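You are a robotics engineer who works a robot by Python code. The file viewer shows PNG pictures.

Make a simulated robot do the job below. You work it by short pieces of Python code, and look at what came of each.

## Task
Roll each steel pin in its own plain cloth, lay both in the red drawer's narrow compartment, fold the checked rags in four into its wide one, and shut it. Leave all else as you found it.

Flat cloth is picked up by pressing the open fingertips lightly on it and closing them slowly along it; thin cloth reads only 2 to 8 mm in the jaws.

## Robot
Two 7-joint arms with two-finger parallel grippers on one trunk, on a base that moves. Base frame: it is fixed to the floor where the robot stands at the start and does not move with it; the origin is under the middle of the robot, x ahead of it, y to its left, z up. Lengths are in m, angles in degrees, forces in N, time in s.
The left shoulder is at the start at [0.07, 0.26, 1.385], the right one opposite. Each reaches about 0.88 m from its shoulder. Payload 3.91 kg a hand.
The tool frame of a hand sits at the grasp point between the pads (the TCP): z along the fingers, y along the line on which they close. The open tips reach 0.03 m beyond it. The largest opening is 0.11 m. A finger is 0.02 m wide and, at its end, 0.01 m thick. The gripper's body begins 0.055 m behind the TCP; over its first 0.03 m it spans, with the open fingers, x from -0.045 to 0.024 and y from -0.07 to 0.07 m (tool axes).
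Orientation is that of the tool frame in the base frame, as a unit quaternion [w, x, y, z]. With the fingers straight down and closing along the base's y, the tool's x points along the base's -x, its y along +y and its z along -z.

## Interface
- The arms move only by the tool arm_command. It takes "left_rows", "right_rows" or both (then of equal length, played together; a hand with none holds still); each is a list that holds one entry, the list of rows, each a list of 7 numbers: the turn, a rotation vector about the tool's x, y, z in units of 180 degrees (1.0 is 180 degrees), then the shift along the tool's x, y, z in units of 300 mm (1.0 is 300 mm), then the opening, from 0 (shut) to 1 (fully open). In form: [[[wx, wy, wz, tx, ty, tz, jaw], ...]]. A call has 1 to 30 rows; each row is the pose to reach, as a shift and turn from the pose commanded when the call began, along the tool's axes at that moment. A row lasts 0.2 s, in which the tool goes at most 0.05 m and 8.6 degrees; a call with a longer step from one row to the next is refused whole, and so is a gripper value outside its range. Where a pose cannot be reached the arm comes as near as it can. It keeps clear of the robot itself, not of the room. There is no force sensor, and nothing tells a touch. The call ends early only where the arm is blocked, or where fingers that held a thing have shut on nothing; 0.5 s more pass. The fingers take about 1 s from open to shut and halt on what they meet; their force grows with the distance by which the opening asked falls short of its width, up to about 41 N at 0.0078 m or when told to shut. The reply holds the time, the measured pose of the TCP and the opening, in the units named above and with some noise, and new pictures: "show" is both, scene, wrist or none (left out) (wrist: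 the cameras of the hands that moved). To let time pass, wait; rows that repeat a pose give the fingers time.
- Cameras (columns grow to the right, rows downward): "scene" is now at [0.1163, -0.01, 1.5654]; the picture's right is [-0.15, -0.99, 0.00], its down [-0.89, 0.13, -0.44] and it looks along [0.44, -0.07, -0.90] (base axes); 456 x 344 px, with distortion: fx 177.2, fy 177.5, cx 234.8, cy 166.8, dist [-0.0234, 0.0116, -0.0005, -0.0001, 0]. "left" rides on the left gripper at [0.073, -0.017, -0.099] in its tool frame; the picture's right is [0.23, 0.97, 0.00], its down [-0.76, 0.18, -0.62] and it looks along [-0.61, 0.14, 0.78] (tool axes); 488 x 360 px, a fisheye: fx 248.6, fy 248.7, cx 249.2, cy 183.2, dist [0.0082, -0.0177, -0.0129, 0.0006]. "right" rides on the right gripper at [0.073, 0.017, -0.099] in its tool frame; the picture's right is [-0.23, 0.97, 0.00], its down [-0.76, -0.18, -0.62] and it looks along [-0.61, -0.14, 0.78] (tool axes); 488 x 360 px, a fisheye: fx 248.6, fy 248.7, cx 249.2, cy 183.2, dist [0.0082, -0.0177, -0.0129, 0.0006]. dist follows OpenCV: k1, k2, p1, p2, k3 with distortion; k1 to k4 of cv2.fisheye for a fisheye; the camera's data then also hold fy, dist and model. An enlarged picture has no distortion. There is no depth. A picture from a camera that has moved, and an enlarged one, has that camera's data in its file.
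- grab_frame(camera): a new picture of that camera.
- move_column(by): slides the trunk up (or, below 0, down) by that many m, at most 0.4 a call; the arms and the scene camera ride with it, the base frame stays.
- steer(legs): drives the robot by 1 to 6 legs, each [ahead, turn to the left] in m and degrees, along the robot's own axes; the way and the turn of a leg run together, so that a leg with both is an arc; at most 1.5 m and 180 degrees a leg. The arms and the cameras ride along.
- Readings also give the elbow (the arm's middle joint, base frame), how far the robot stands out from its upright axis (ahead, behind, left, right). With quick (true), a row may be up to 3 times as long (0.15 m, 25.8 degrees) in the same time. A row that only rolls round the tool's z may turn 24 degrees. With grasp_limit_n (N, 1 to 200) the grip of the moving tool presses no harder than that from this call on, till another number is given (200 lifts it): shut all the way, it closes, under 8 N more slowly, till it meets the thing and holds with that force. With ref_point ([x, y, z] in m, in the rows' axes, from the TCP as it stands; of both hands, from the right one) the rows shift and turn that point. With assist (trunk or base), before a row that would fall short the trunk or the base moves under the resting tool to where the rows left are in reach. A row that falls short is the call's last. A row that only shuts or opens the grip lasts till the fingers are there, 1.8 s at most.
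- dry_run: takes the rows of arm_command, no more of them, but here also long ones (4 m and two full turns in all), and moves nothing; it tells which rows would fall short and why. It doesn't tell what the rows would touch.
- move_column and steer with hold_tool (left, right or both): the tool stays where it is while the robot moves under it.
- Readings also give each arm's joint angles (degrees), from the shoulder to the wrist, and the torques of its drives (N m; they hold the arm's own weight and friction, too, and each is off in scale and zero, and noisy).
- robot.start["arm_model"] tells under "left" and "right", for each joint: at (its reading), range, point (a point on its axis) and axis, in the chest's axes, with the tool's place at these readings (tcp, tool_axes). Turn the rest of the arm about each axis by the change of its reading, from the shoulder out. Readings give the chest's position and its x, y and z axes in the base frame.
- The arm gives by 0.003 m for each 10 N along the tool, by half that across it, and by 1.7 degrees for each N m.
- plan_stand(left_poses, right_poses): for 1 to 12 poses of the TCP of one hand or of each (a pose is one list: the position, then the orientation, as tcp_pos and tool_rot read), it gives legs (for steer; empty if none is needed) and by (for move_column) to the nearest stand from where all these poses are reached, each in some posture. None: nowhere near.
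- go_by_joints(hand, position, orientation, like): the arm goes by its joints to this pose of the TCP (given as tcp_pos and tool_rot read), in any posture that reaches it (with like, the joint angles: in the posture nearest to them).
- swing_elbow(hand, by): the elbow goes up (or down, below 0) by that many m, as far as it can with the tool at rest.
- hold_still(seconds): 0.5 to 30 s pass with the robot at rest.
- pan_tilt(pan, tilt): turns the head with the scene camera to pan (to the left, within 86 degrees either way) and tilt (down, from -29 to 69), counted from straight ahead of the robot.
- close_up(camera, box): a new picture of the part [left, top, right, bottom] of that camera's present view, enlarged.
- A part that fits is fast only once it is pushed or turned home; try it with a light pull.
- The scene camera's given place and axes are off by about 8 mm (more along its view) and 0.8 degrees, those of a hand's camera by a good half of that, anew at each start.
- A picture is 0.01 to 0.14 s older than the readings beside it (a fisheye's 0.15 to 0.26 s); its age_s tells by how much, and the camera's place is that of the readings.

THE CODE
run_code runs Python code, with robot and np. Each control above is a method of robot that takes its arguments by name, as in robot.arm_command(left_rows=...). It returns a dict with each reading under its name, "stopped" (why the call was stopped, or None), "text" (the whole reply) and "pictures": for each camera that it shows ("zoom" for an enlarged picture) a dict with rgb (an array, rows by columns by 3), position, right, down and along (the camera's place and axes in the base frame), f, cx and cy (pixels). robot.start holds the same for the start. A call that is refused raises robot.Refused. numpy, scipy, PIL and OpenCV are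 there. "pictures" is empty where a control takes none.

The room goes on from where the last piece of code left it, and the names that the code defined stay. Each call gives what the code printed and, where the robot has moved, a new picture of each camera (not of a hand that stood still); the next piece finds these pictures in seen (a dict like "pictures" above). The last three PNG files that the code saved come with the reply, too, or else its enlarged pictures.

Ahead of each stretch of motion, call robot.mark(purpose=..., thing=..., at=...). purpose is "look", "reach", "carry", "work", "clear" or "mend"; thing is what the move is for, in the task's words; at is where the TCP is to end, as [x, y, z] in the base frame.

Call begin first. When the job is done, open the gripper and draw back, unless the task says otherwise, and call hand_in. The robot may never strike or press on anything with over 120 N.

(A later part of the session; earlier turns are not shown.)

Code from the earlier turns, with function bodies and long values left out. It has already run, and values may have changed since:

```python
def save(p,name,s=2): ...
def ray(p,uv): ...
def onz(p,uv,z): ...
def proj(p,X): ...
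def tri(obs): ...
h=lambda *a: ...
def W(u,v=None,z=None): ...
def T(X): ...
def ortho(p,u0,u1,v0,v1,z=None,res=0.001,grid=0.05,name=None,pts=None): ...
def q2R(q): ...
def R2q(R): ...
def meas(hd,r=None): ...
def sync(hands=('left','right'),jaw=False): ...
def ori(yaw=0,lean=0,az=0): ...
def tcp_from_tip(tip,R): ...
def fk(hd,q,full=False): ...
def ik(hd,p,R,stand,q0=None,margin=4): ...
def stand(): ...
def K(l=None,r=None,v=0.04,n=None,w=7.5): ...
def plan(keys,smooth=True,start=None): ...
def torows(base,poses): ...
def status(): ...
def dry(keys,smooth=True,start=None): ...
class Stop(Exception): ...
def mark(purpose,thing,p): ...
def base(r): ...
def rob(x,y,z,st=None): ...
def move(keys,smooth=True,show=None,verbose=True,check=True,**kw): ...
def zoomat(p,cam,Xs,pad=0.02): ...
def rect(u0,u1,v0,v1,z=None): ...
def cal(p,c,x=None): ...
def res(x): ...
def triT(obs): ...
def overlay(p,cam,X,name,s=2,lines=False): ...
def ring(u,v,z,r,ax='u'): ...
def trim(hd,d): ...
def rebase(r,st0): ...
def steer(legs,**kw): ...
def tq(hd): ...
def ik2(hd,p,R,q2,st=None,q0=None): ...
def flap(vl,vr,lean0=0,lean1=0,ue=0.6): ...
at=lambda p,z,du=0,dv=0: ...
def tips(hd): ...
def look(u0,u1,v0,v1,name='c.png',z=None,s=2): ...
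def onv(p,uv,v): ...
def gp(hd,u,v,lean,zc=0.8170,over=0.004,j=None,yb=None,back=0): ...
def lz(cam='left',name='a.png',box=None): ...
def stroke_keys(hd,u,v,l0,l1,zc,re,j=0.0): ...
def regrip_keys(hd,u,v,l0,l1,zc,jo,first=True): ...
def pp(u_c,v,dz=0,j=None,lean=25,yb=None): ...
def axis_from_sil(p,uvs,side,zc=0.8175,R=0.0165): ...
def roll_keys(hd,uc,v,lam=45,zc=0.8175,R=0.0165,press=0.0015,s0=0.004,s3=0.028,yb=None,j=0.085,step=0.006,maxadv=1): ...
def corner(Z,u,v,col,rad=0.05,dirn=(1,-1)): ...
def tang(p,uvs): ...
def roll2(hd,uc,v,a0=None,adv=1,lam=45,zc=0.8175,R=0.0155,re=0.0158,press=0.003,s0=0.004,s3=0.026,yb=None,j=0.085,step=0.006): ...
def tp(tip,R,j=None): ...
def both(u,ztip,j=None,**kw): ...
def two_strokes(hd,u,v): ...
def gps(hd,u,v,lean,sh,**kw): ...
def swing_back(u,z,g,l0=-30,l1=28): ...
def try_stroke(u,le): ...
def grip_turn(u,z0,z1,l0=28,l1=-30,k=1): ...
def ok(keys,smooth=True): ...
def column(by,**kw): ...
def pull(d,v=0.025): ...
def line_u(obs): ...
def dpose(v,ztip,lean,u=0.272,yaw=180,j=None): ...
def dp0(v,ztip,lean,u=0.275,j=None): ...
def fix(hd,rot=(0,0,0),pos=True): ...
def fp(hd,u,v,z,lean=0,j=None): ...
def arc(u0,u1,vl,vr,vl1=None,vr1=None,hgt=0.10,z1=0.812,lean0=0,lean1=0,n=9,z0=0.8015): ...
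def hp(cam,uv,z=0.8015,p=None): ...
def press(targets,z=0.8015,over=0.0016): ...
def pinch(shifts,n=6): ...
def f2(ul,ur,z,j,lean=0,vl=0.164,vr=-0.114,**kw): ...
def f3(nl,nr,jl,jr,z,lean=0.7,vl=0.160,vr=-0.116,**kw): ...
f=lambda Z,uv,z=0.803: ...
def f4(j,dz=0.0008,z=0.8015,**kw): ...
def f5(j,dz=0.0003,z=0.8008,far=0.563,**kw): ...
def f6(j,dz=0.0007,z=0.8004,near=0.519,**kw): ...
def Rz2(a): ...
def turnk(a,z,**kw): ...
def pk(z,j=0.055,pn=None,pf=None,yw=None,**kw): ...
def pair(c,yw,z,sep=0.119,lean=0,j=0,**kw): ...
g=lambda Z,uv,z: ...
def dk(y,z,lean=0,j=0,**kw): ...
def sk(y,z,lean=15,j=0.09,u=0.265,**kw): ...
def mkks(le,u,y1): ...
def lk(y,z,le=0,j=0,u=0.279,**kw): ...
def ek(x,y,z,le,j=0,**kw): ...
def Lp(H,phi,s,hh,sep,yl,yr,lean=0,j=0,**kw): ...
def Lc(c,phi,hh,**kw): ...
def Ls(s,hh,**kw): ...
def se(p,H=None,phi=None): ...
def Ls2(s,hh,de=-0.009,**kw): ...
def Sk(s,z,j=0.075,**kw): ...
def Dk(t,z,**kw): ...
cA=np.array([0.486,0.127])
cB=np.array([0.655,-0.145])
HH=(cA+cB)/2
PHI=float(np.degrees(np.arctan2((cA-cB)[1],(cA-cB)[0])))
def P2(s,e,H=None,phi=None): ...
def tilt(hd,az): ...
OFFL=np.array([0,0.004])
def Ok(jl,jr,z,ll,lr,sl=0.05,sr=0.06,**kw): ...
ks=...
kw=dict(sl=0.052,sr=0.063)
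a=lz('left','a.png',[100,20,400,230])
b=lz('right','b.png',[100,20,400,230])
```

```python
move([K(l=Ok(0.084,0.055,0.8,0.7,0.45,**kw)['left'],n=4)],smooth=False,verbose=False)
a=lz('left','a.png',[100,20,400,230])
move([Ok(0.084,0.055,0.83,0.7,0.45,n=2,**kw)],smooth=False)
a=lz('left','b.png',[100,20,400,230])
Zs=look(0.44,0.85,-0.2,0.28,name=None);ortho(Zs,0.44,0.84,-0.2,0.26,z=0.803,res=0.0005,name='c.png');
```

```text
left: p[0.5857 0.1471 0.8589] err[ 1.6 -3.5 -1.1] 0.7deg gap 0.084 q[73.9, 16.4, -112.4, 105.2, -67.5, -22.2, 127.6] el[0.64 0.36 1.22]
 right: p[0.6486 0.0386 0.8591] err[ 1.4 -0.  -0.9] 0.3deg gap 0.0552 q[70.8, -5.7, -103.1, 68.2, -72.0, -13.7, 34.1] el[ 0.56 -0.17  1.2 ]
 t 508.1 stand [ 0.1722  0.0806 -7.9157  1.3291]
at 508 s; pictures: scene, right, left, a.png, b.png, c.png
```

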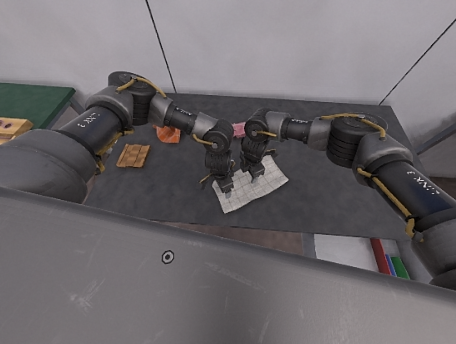

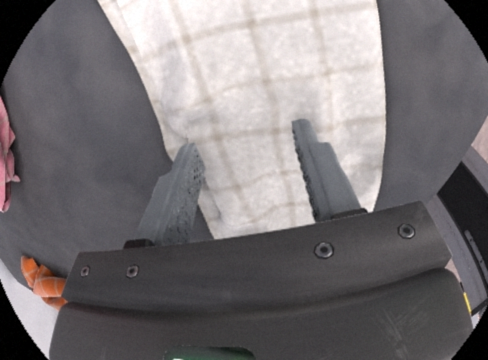

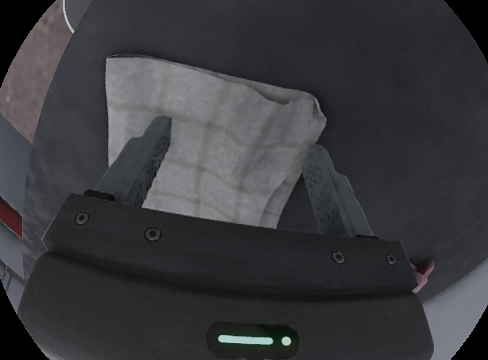

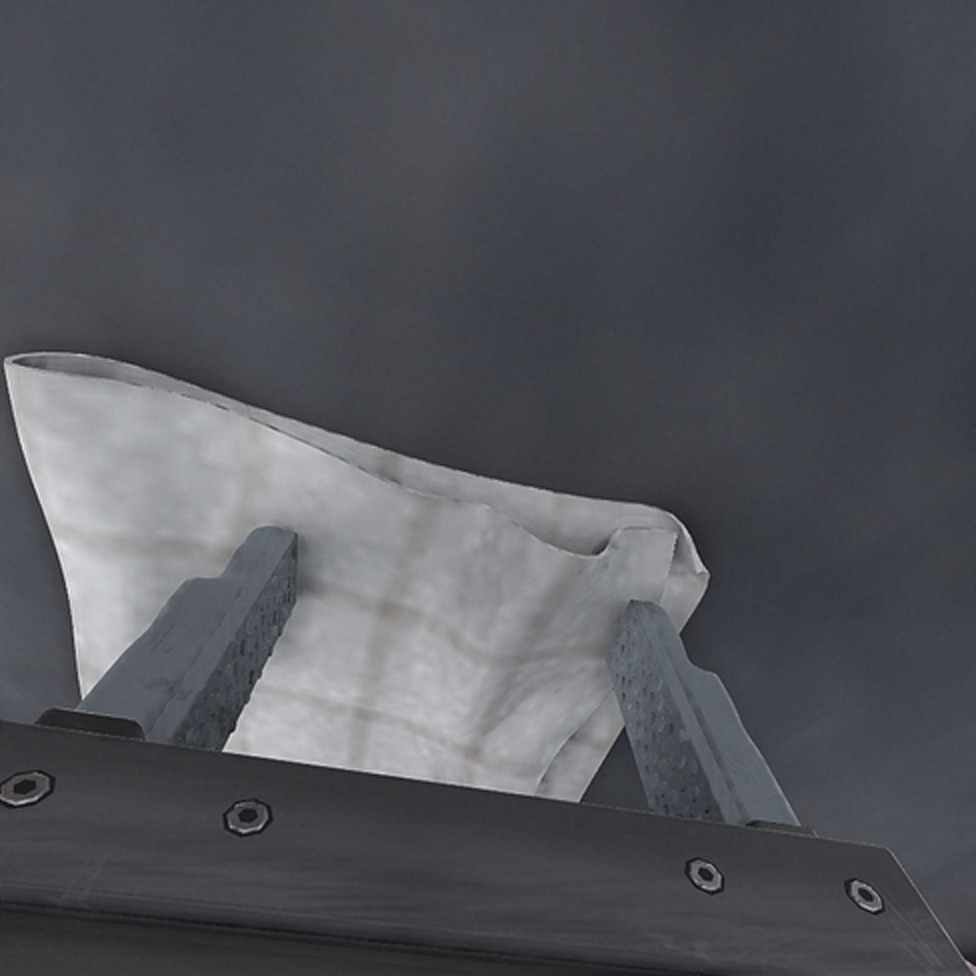

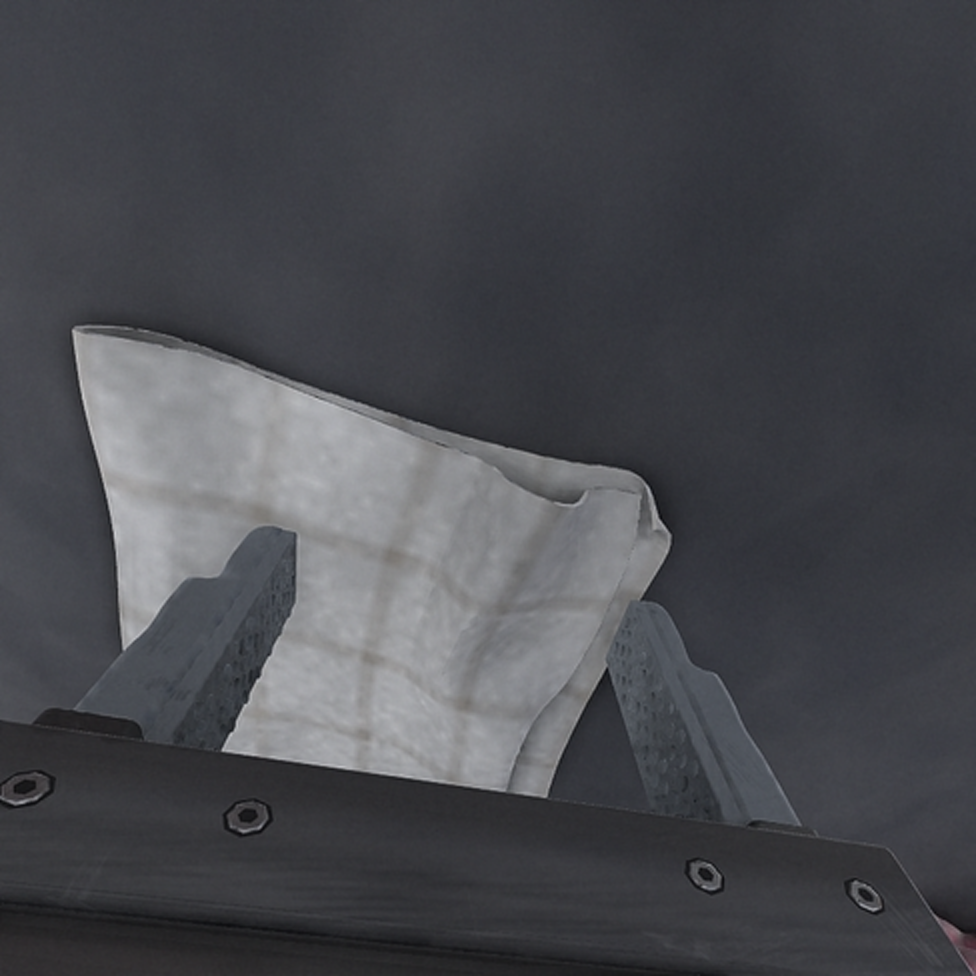

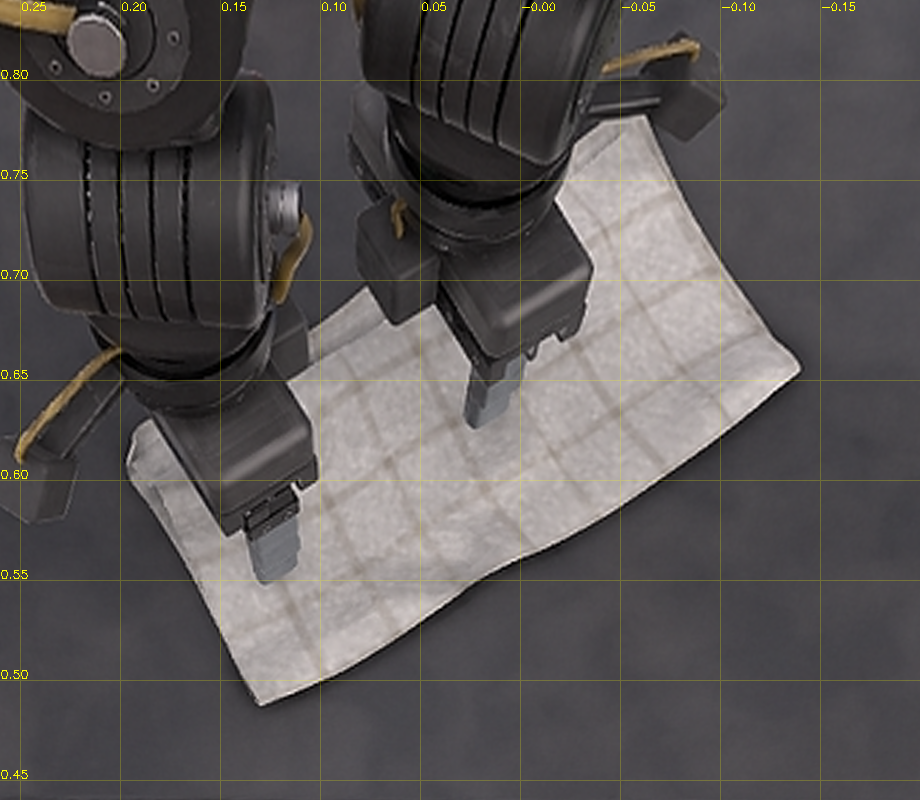

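```python
HH=np.array([0.571,-0.005]);PHI=120.5;YW=30.5
PN=P2(0.008,-0.011);PF=P2(0.123,-0.011)+OFFL
mark('reach','white checked rag',(*PN,0.832))
mid=K(l=tp((0.635,0.135,0.84),ori(-104),0.07),r=tp((0.625,-0.005,0.84),ori(76),0.055),w=8.3)
move([mid,pk(0.822,w=8.3)])
a=lz('left','a.png',[60,20,440,260]);b=lz('right','b.png',[60,20,440,260])
```

```text
left: p[0.6834 0.0489 0.8512] err[ 0.9 -3.1 -0.8] 0.6deg gap 0.0542 q[72.6, 1.3, -106.4, 68.7, -68.0, -10.3, 16.8] el[0.63 0.26 1.21]
 right: p[ 0.5846 -0.01    0.8508] err[ 1.1  0.5 -1.2] 0.3deg gap 0.0552 q[70.8, 3.6, -107.6, 89.5, -70.6, -18.9, 136.9] el[ 0.56 -0.23  1.2 ]
 t 511.7 stand [ 0.1715  0.0814 -7.9157  1.3294]
at 512 s; pictures: scene, right, left, a.png, b.png
```

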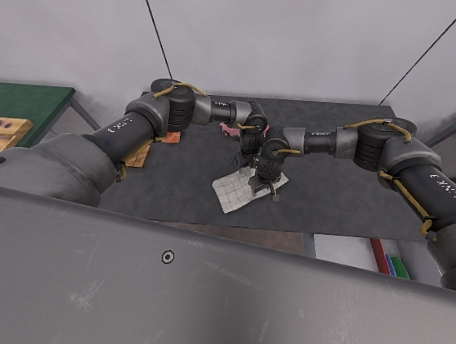

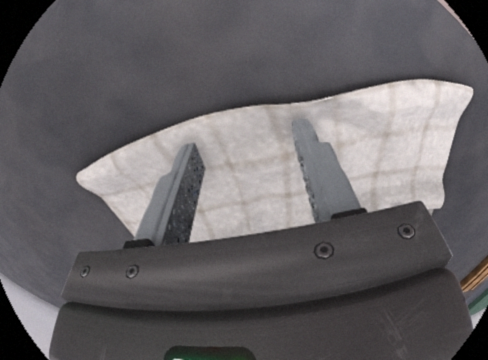

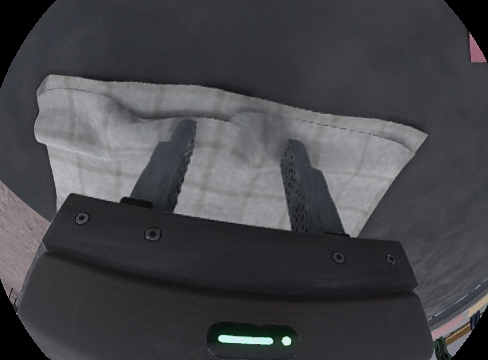

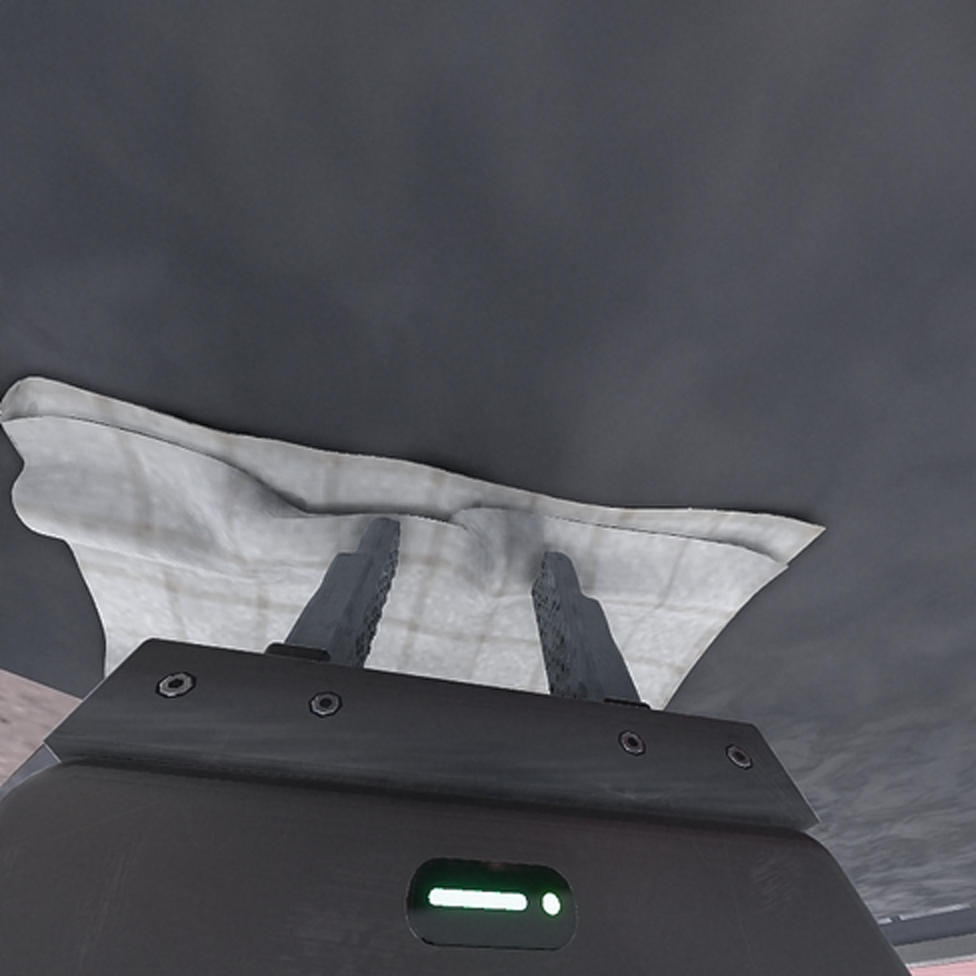

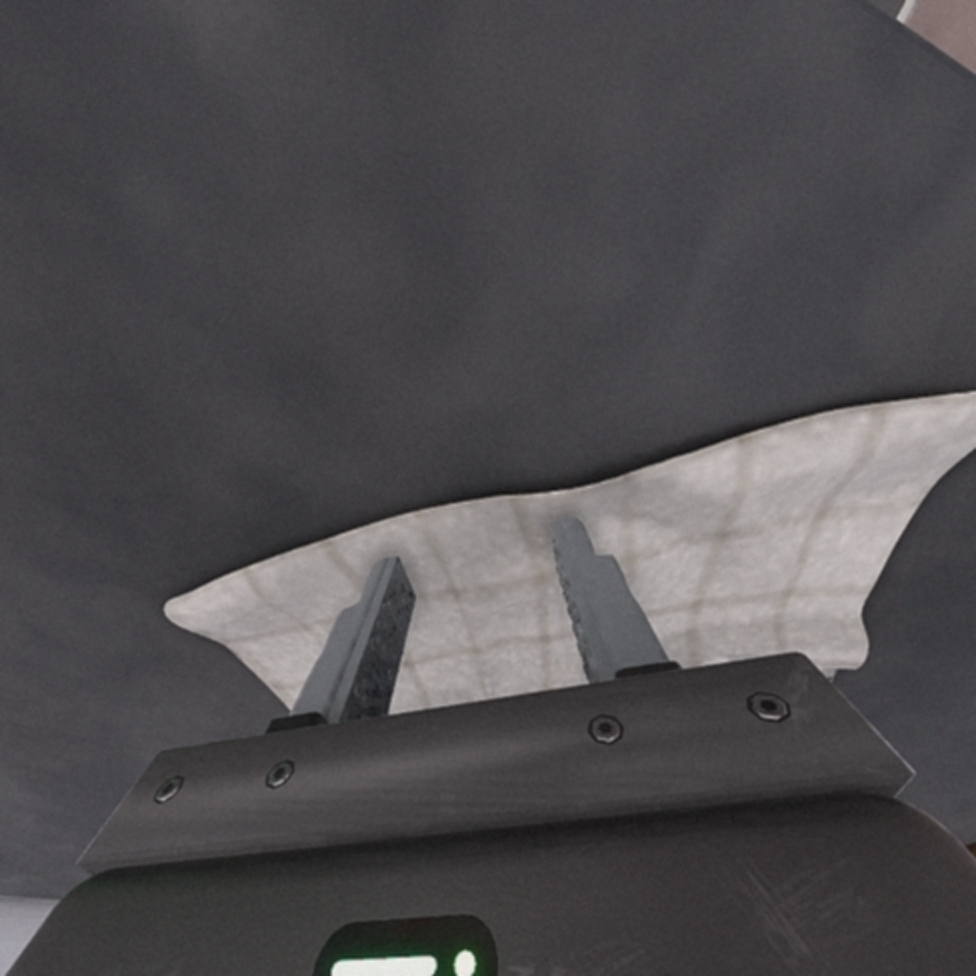

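```python
for nm,Z,uv,z in [('stripe',a,(440,475),.802),('stripe',a,(432,600),.803),('tophem',a,(390,517),.805),('tophem',a,(545,513),.803),('bothem',a,(545,497),.802),('Lc',a,(28,378),.802),('Rc',a,(826,527),.802),('stripe',b,(520,510),.806),('stripe',b,(545,640),.803),('crease',b,(410,513),.805),('crease',b,(560,490),.805),('Rc',b,(165,605),.806)]:
    print(nm,se(g(Z,uv,z)))
print(se(meas('left')[0]),se(meas('right')[0]))
```

```text
stripe [0.148 0.008]
stripe [0.088 0.002]
tophem [0.127 0.025]
tophem [ 0.142 -0.036]
bothem [ 0.148 -0.034]
Lc [0.149 0.146]
Rc [ 0.162 -0.156]
stripe [-0.001  0.006]
stripe [0.072 0.006]
crease [-0.009 -0.037]
crease [-0.004  0.022]
Rc [ 0.006 -0.161]
[ 0.124 -0.011] [ 0.009 -0.011]
at 512 s; pictures: none, as the robot has not moved
```

```python
PN=P2(0.006,-0.005);PF=P2(0.121,-0.005)+OFFL
move([pk(0.811,n=1)],verbose=False)
press({'left':PF,'right':PN},z=0.8028,over=0.002)
pinch({'left':(0,0,0),'right':(0,0,0)},n=10)
mark('work','white checked rag',(*PN,1.02))
move([pk(0.85,j=0,n=3),pk(0.90,j=0,n=2)])
a=lz('left','a.png',[100,20,400,260]);b=lz('right','b.png',[100,20,400,260])
Zs=look(0.44,0.85,-0.2,0.28)
```

```text
give {'left': 2.5, 'right': 1.2}
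gap {'left': 0.0031, 'right': 0.0071}
 left: p[0.6784 0.0524 0.9293] err[ 0.6 -3.7 -0.7] 0.5deg gap 0.0028 q[83.1, 3.9, -107.6, 82.6, -70.8, -4.6, 27.5] el[0.65 0.27 1.27]
 right: p[ 0.5799 -0.007   0.9287] err[ 1.2 -0.7 -1.3] 0.3deg gap 0.0031 q[82.9, 2.9, -109.4, 101.3, -71.7, -10.7, 149.5] el[ 0.58 -0.23  1.27]
 t 523.6 stand [ 0.171   0.0803 -7.9174  1.3282]
at 524 s; pictures: scene, right, left, a.png, b.png, c.png
```

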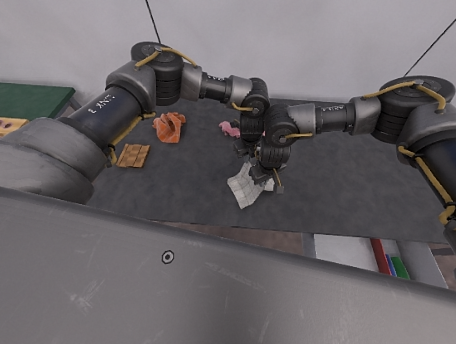

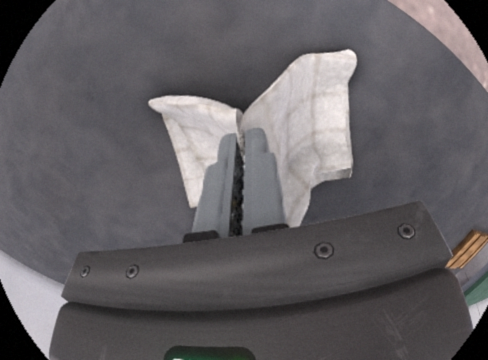

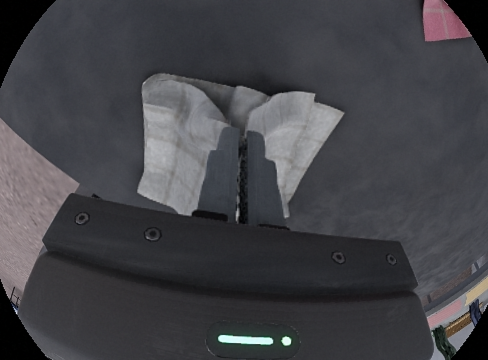

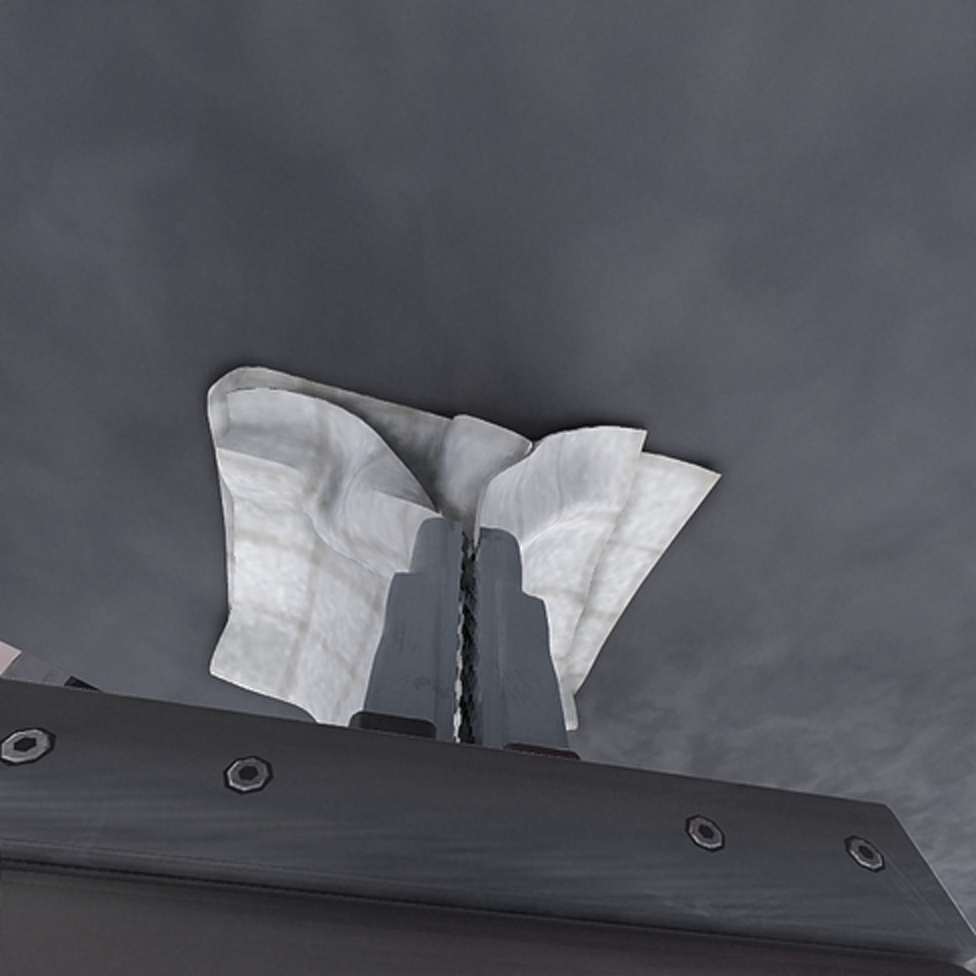

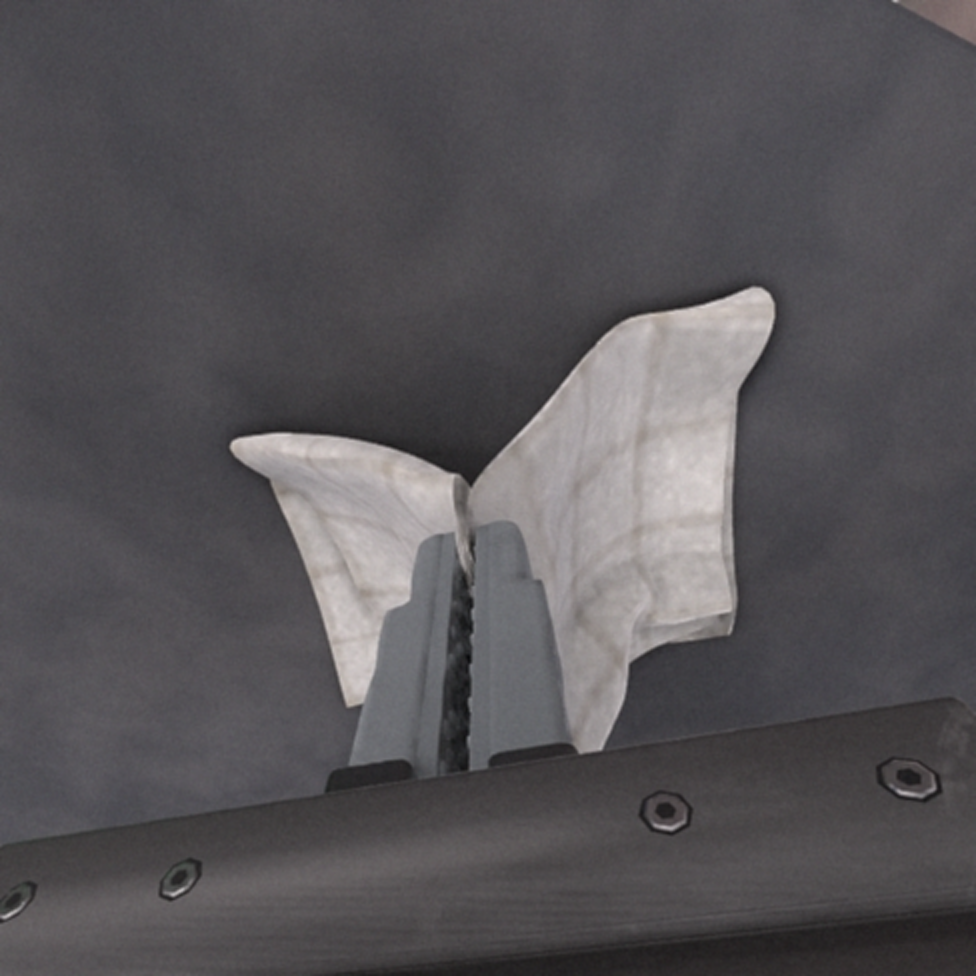

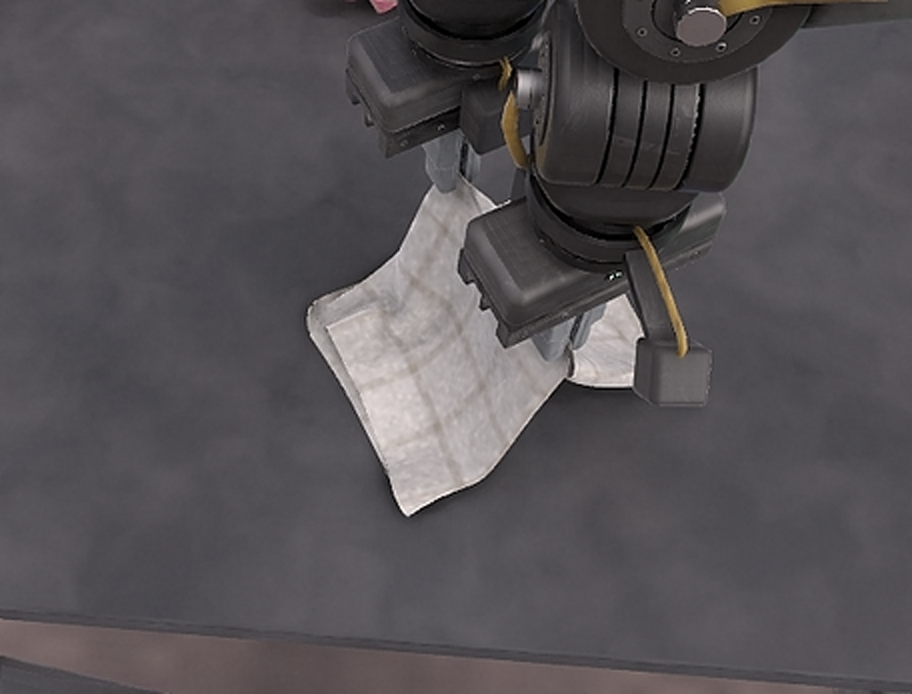

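```python
mark('mend','white checked rag',(*PF,0.833))
move([pk(0.85,j=0,v=0.025),pk(0.808,j=0,v=0.02)],verbose=False)
move([K(l=tp((*PF,0.81),ori(YW-180),0.07),n=5)],smooth=False)
a=lz('left','a.png',[100,20,400,260]);b=lz('right','b.png',[100,20,400,260])
Zs=look(0.44,0.85,-0.2,0.28)
```

```text
left: p[0.6783 0.0525 0.8397] err[ 0.5 -3.6 -0.3] 0.6deg gap 0.0698 q[73.8, 0.9, -112.5, 70.1, -63.0, -7.8, 19.4] el[0.63 0.26 1.21]
 right: p[ 0.5799 -0.0056  0.839 ] err[1.2 0.7 1. ] 0.2deg gap 0.0034 q[73.4, 1.1, -115.3, 89.0, -63.8, -16.1, 139.3] el[ 0.56 -0.22  1.21]
 t 527.7 stand [ 0.171   0.0807 -7.9174  1.3303]
at 528 s; pictures: scene, right, left, a.png, b.png, c.png
```

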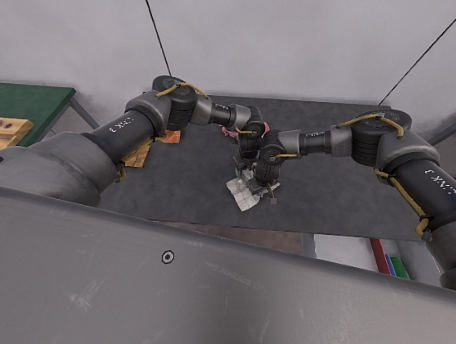

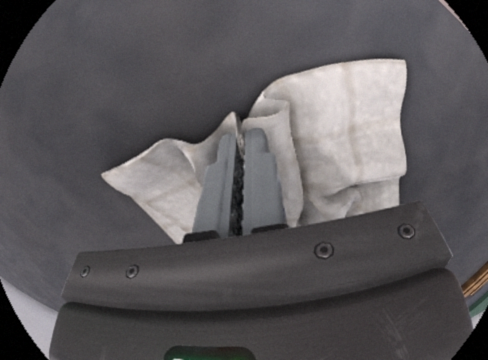

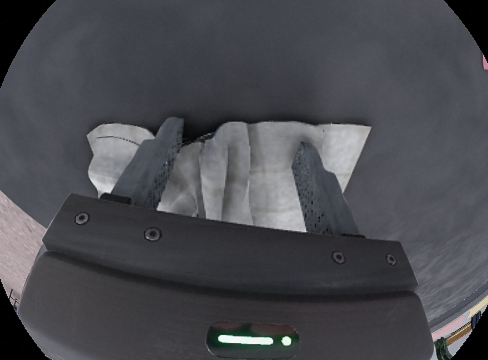

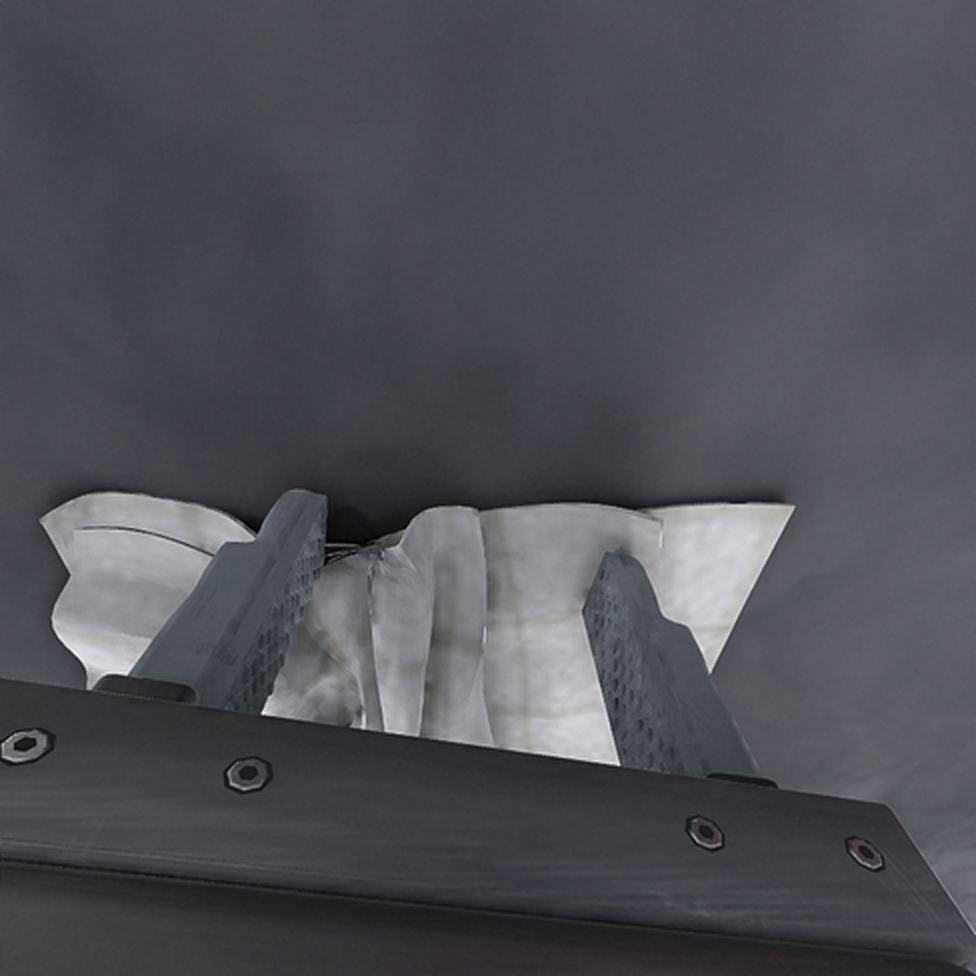

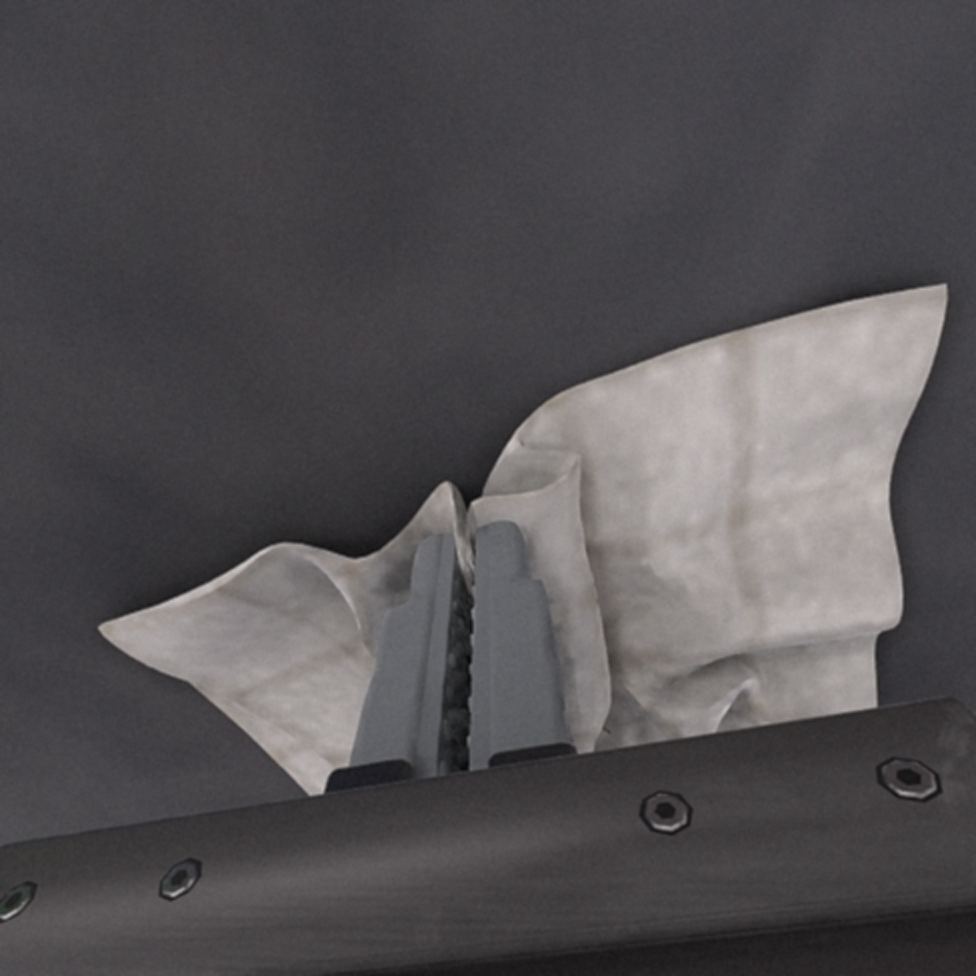

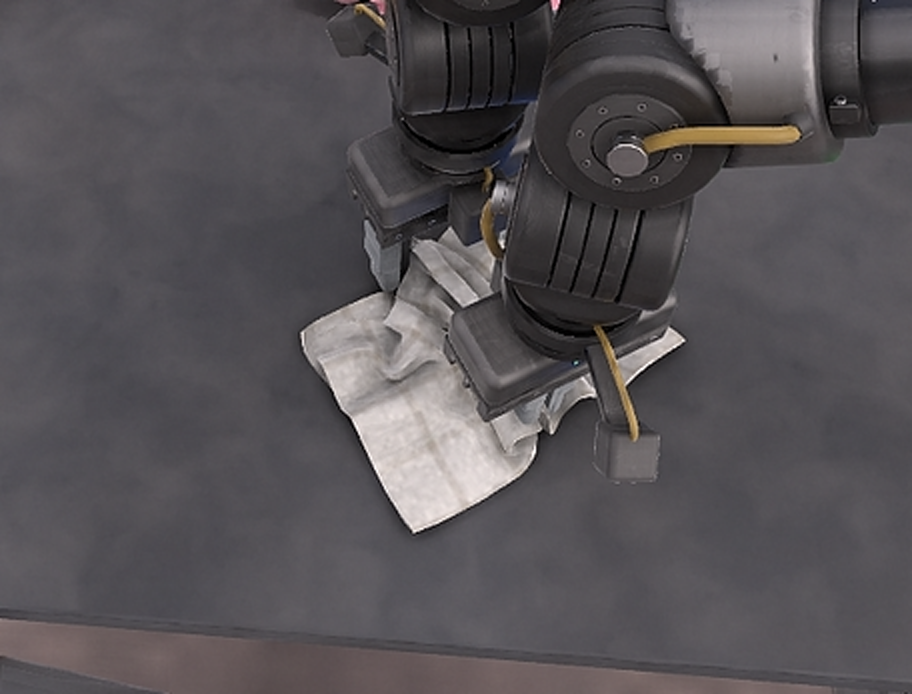

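```python
move([K(r=tp((*PN,0.812),ori(YW),0.03),n=3),K(l=tp((*PF,0.85),ori(YW-180),0.07),r=tp((*PN,0.85),ori(YW),0.045),n=2)],smooth=False,verbose=False)
def Ek(el,er,z,sl=0.065,sr=0.065,j=0.09,yl=0,yr=0,**kw):
    return K(l=tp((*(P2(sl,el)+OFFL),z),ori(PHI-180+yl),j),r=tp((*P2(sr,er),z),ori(PHI+yr),j),**kw)
mid=K(l=tp((*P2(0.11,0.07),0.86),ori(-104),0.08),r=tp((*P2(0.02,-0.06),0.86),ori(76),0.07),w=8.3)
move([mid,Ek(0.10,-0.095,0.85,w=8.3)])
a=lz('left','a.png',[100,20,400,260]);b=lz('right','b.png',[100,20,400,260])
Zs=look(0.44,0.85,-0.2,0.28,name=None);ortho(Zs,0.44,0.84,-0.2,0.26,z=0.803,res=0.0005,name='c.png');
```

```text
left: p[0.5773 0.114  0.8794] err[ 1.  -4.2 -0.6] 0.3deg gap 0.0908 q[76.6, 11.2, -112.5, 105.6, -68.7, -19.2, 131.9] el[0.64 0.32 1.23]
 right: p[ 0.677  -0.0539  0.8782] err[ 1.8 -0.  -1.8] 0.3deg gap 0.0899 q[86.8, -0.2, -129.2, 78.5, -50.9, 4.4, 42.7] el[ 0.58 -0.21  1.29]
 t 532.4 stand [ 0.1714  0.0804 -7.9174  1.3299]
at 532 s; pictures: scene, right, left, a.png, b.png, c.png
```

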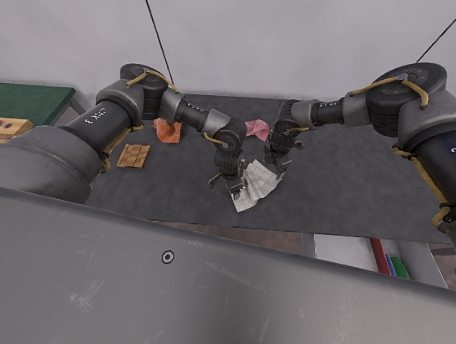

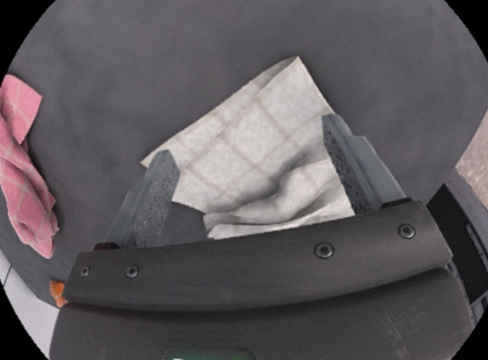

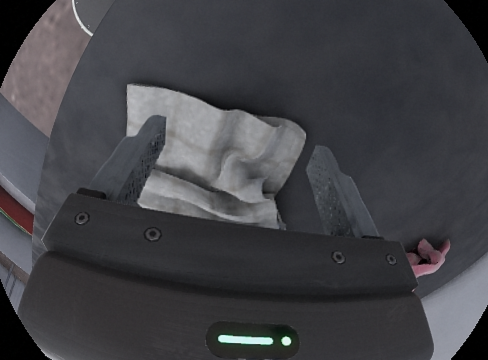

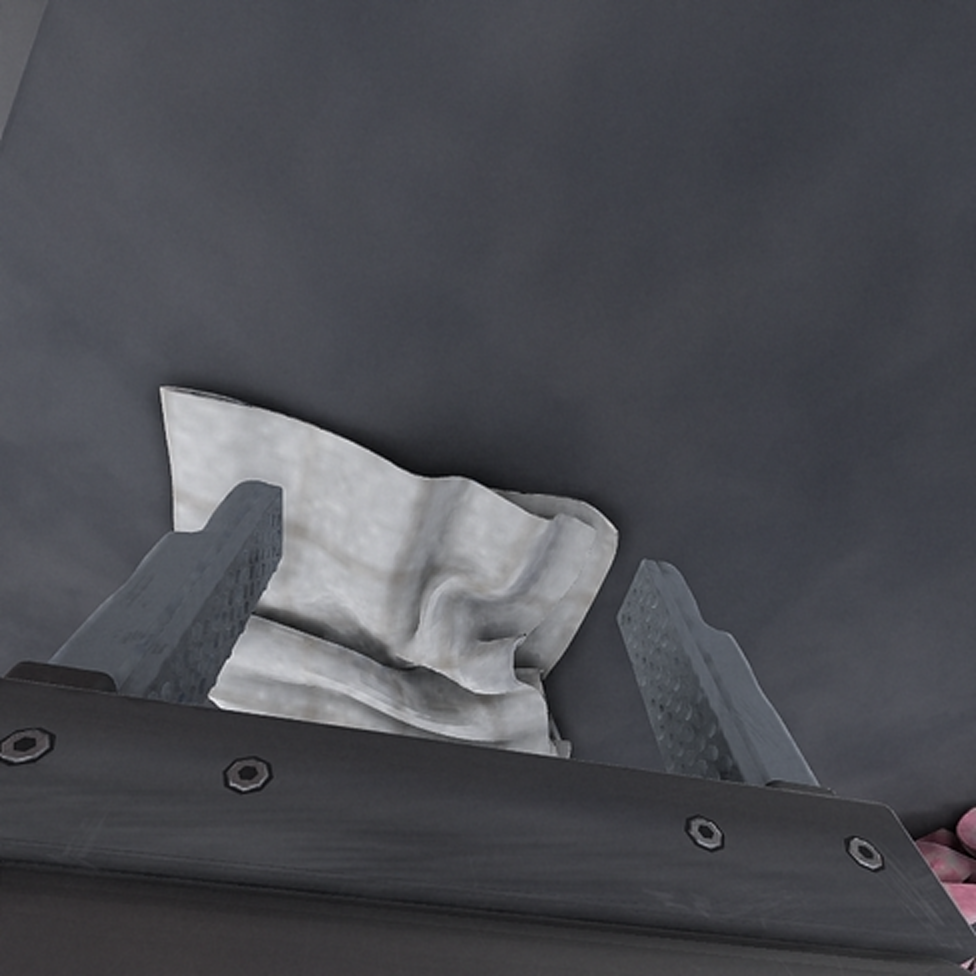

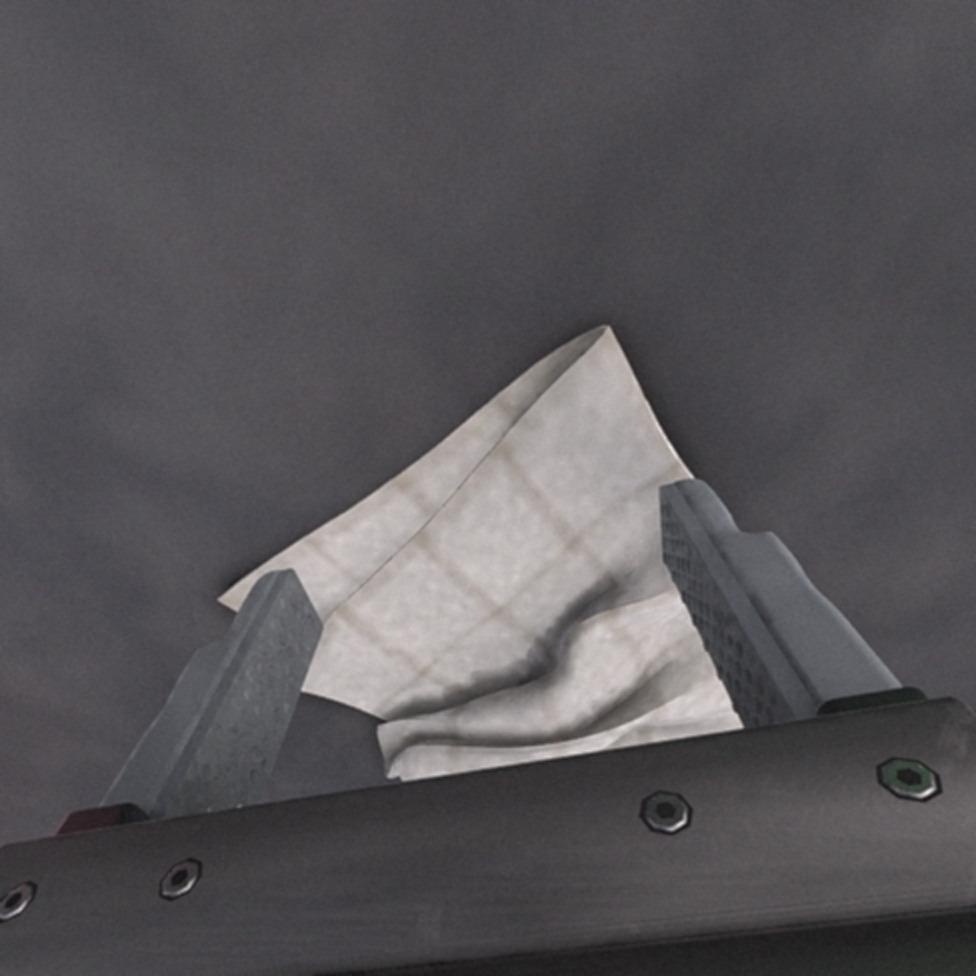

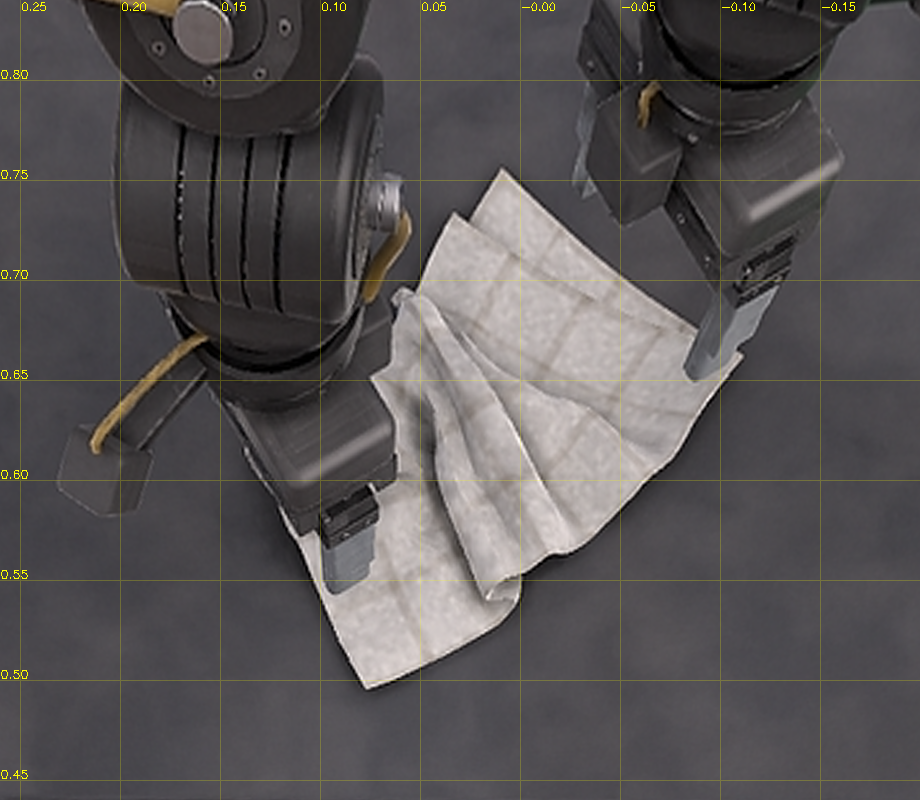

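```python
for nm,Z,uv,z in [('Lcrease',a,(162,388),.803),('Ledge',a,(420,477),.803),('Ltop',a,(562,516),.804),('Ltop2',a,(598,535),.803),('Lbot',a,(600,505),.802),('Rcrease',b,(608,327),.803),('Rtop',b,(420,530),.803),('Rtop',b,(330,615),.803),('Rbot',b,(219,600),.802)]:
    print(nm,g(Z,uv,z),se(g(Z,uv,z)))
```

```text
Lcrease [0.491 0.075 0.803] [-0.028  0.11 ]
Ledge [0.563 0.106 0.803] [0.049 0.1  ]
Ltop [0.606 0.128 0.804] [0.098 0.097]
Ltop2 [0.621 0.132 0.803] [0.113 0.093]
Lbot [0.613 0.139 0.802] [0.109 0.103]
Rcrease [ 0.658 -0.107  0.803] [ 0.023 -0.132]
Rtop [ 0.692 -0.034  0.803] [ 0.09  -0.086]
Rtop [0.716 0.01  0.803] [ 0.133 -0.061]
Rbot [0.756 0.015 0.802] [ 0.17  -0.077]
at 532 s; pictures: none, as the robot has not moved
```

```python
def Et(t,z,**kw):
    return Ek(0.0845+(0.144-0.0845)*t,-0.080+(-0.145+0.080)*t,z,sl=0.044+(0.058-0.044)*t,sr=0.076+(0.060-0.076)*t,j=0.103,yl=-7*(1-t),yr=31*(1-t),**kw)
move([Et(0,0.815,w=8.3),Et(0,0.806,n=1),Et(0,0.8006,n=2),Et(0.15,0.8004,n=2),Et(0.85,0.8004,n=6),Et(1,0.8004,n=3)],smooth=False)
a=lz('left','a.png',[70,20,430,260]);b=lz('right','b.png',[70,20,430,260])
Zs=look(0.44,0.85,-0.2,0.28,name=None);ortho(Zs,0.44,0.84,-0.2,0.26,z=0.803,res=0.0005,name='c.png');
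```

```text
left: p[0.549  0.1456 0.833 ] err[ 1.1 -6.9  2.6] 0.5deg gap 0.1032 q[71.0, 14.5, -116.6, 106.6, -64.1, -26.6, 128.7] el[0.63 0.35 1.2 ]
 right: p[ 0.6967 -0.0964  0.8326] err[0.4 3.1 2.2] 0.8deg gap 0.1026 q[77.3, 4.6, -121.5, 66.2, -55.1, 1.2, 26.3] el[ 0.57 -0.24  1.23]
 t 536.4 stand [ 0.1696  0.0808 -7.9229  1.3298]
at 536 s; pictures: scene, right, left, a.png, b.png, c.png
```

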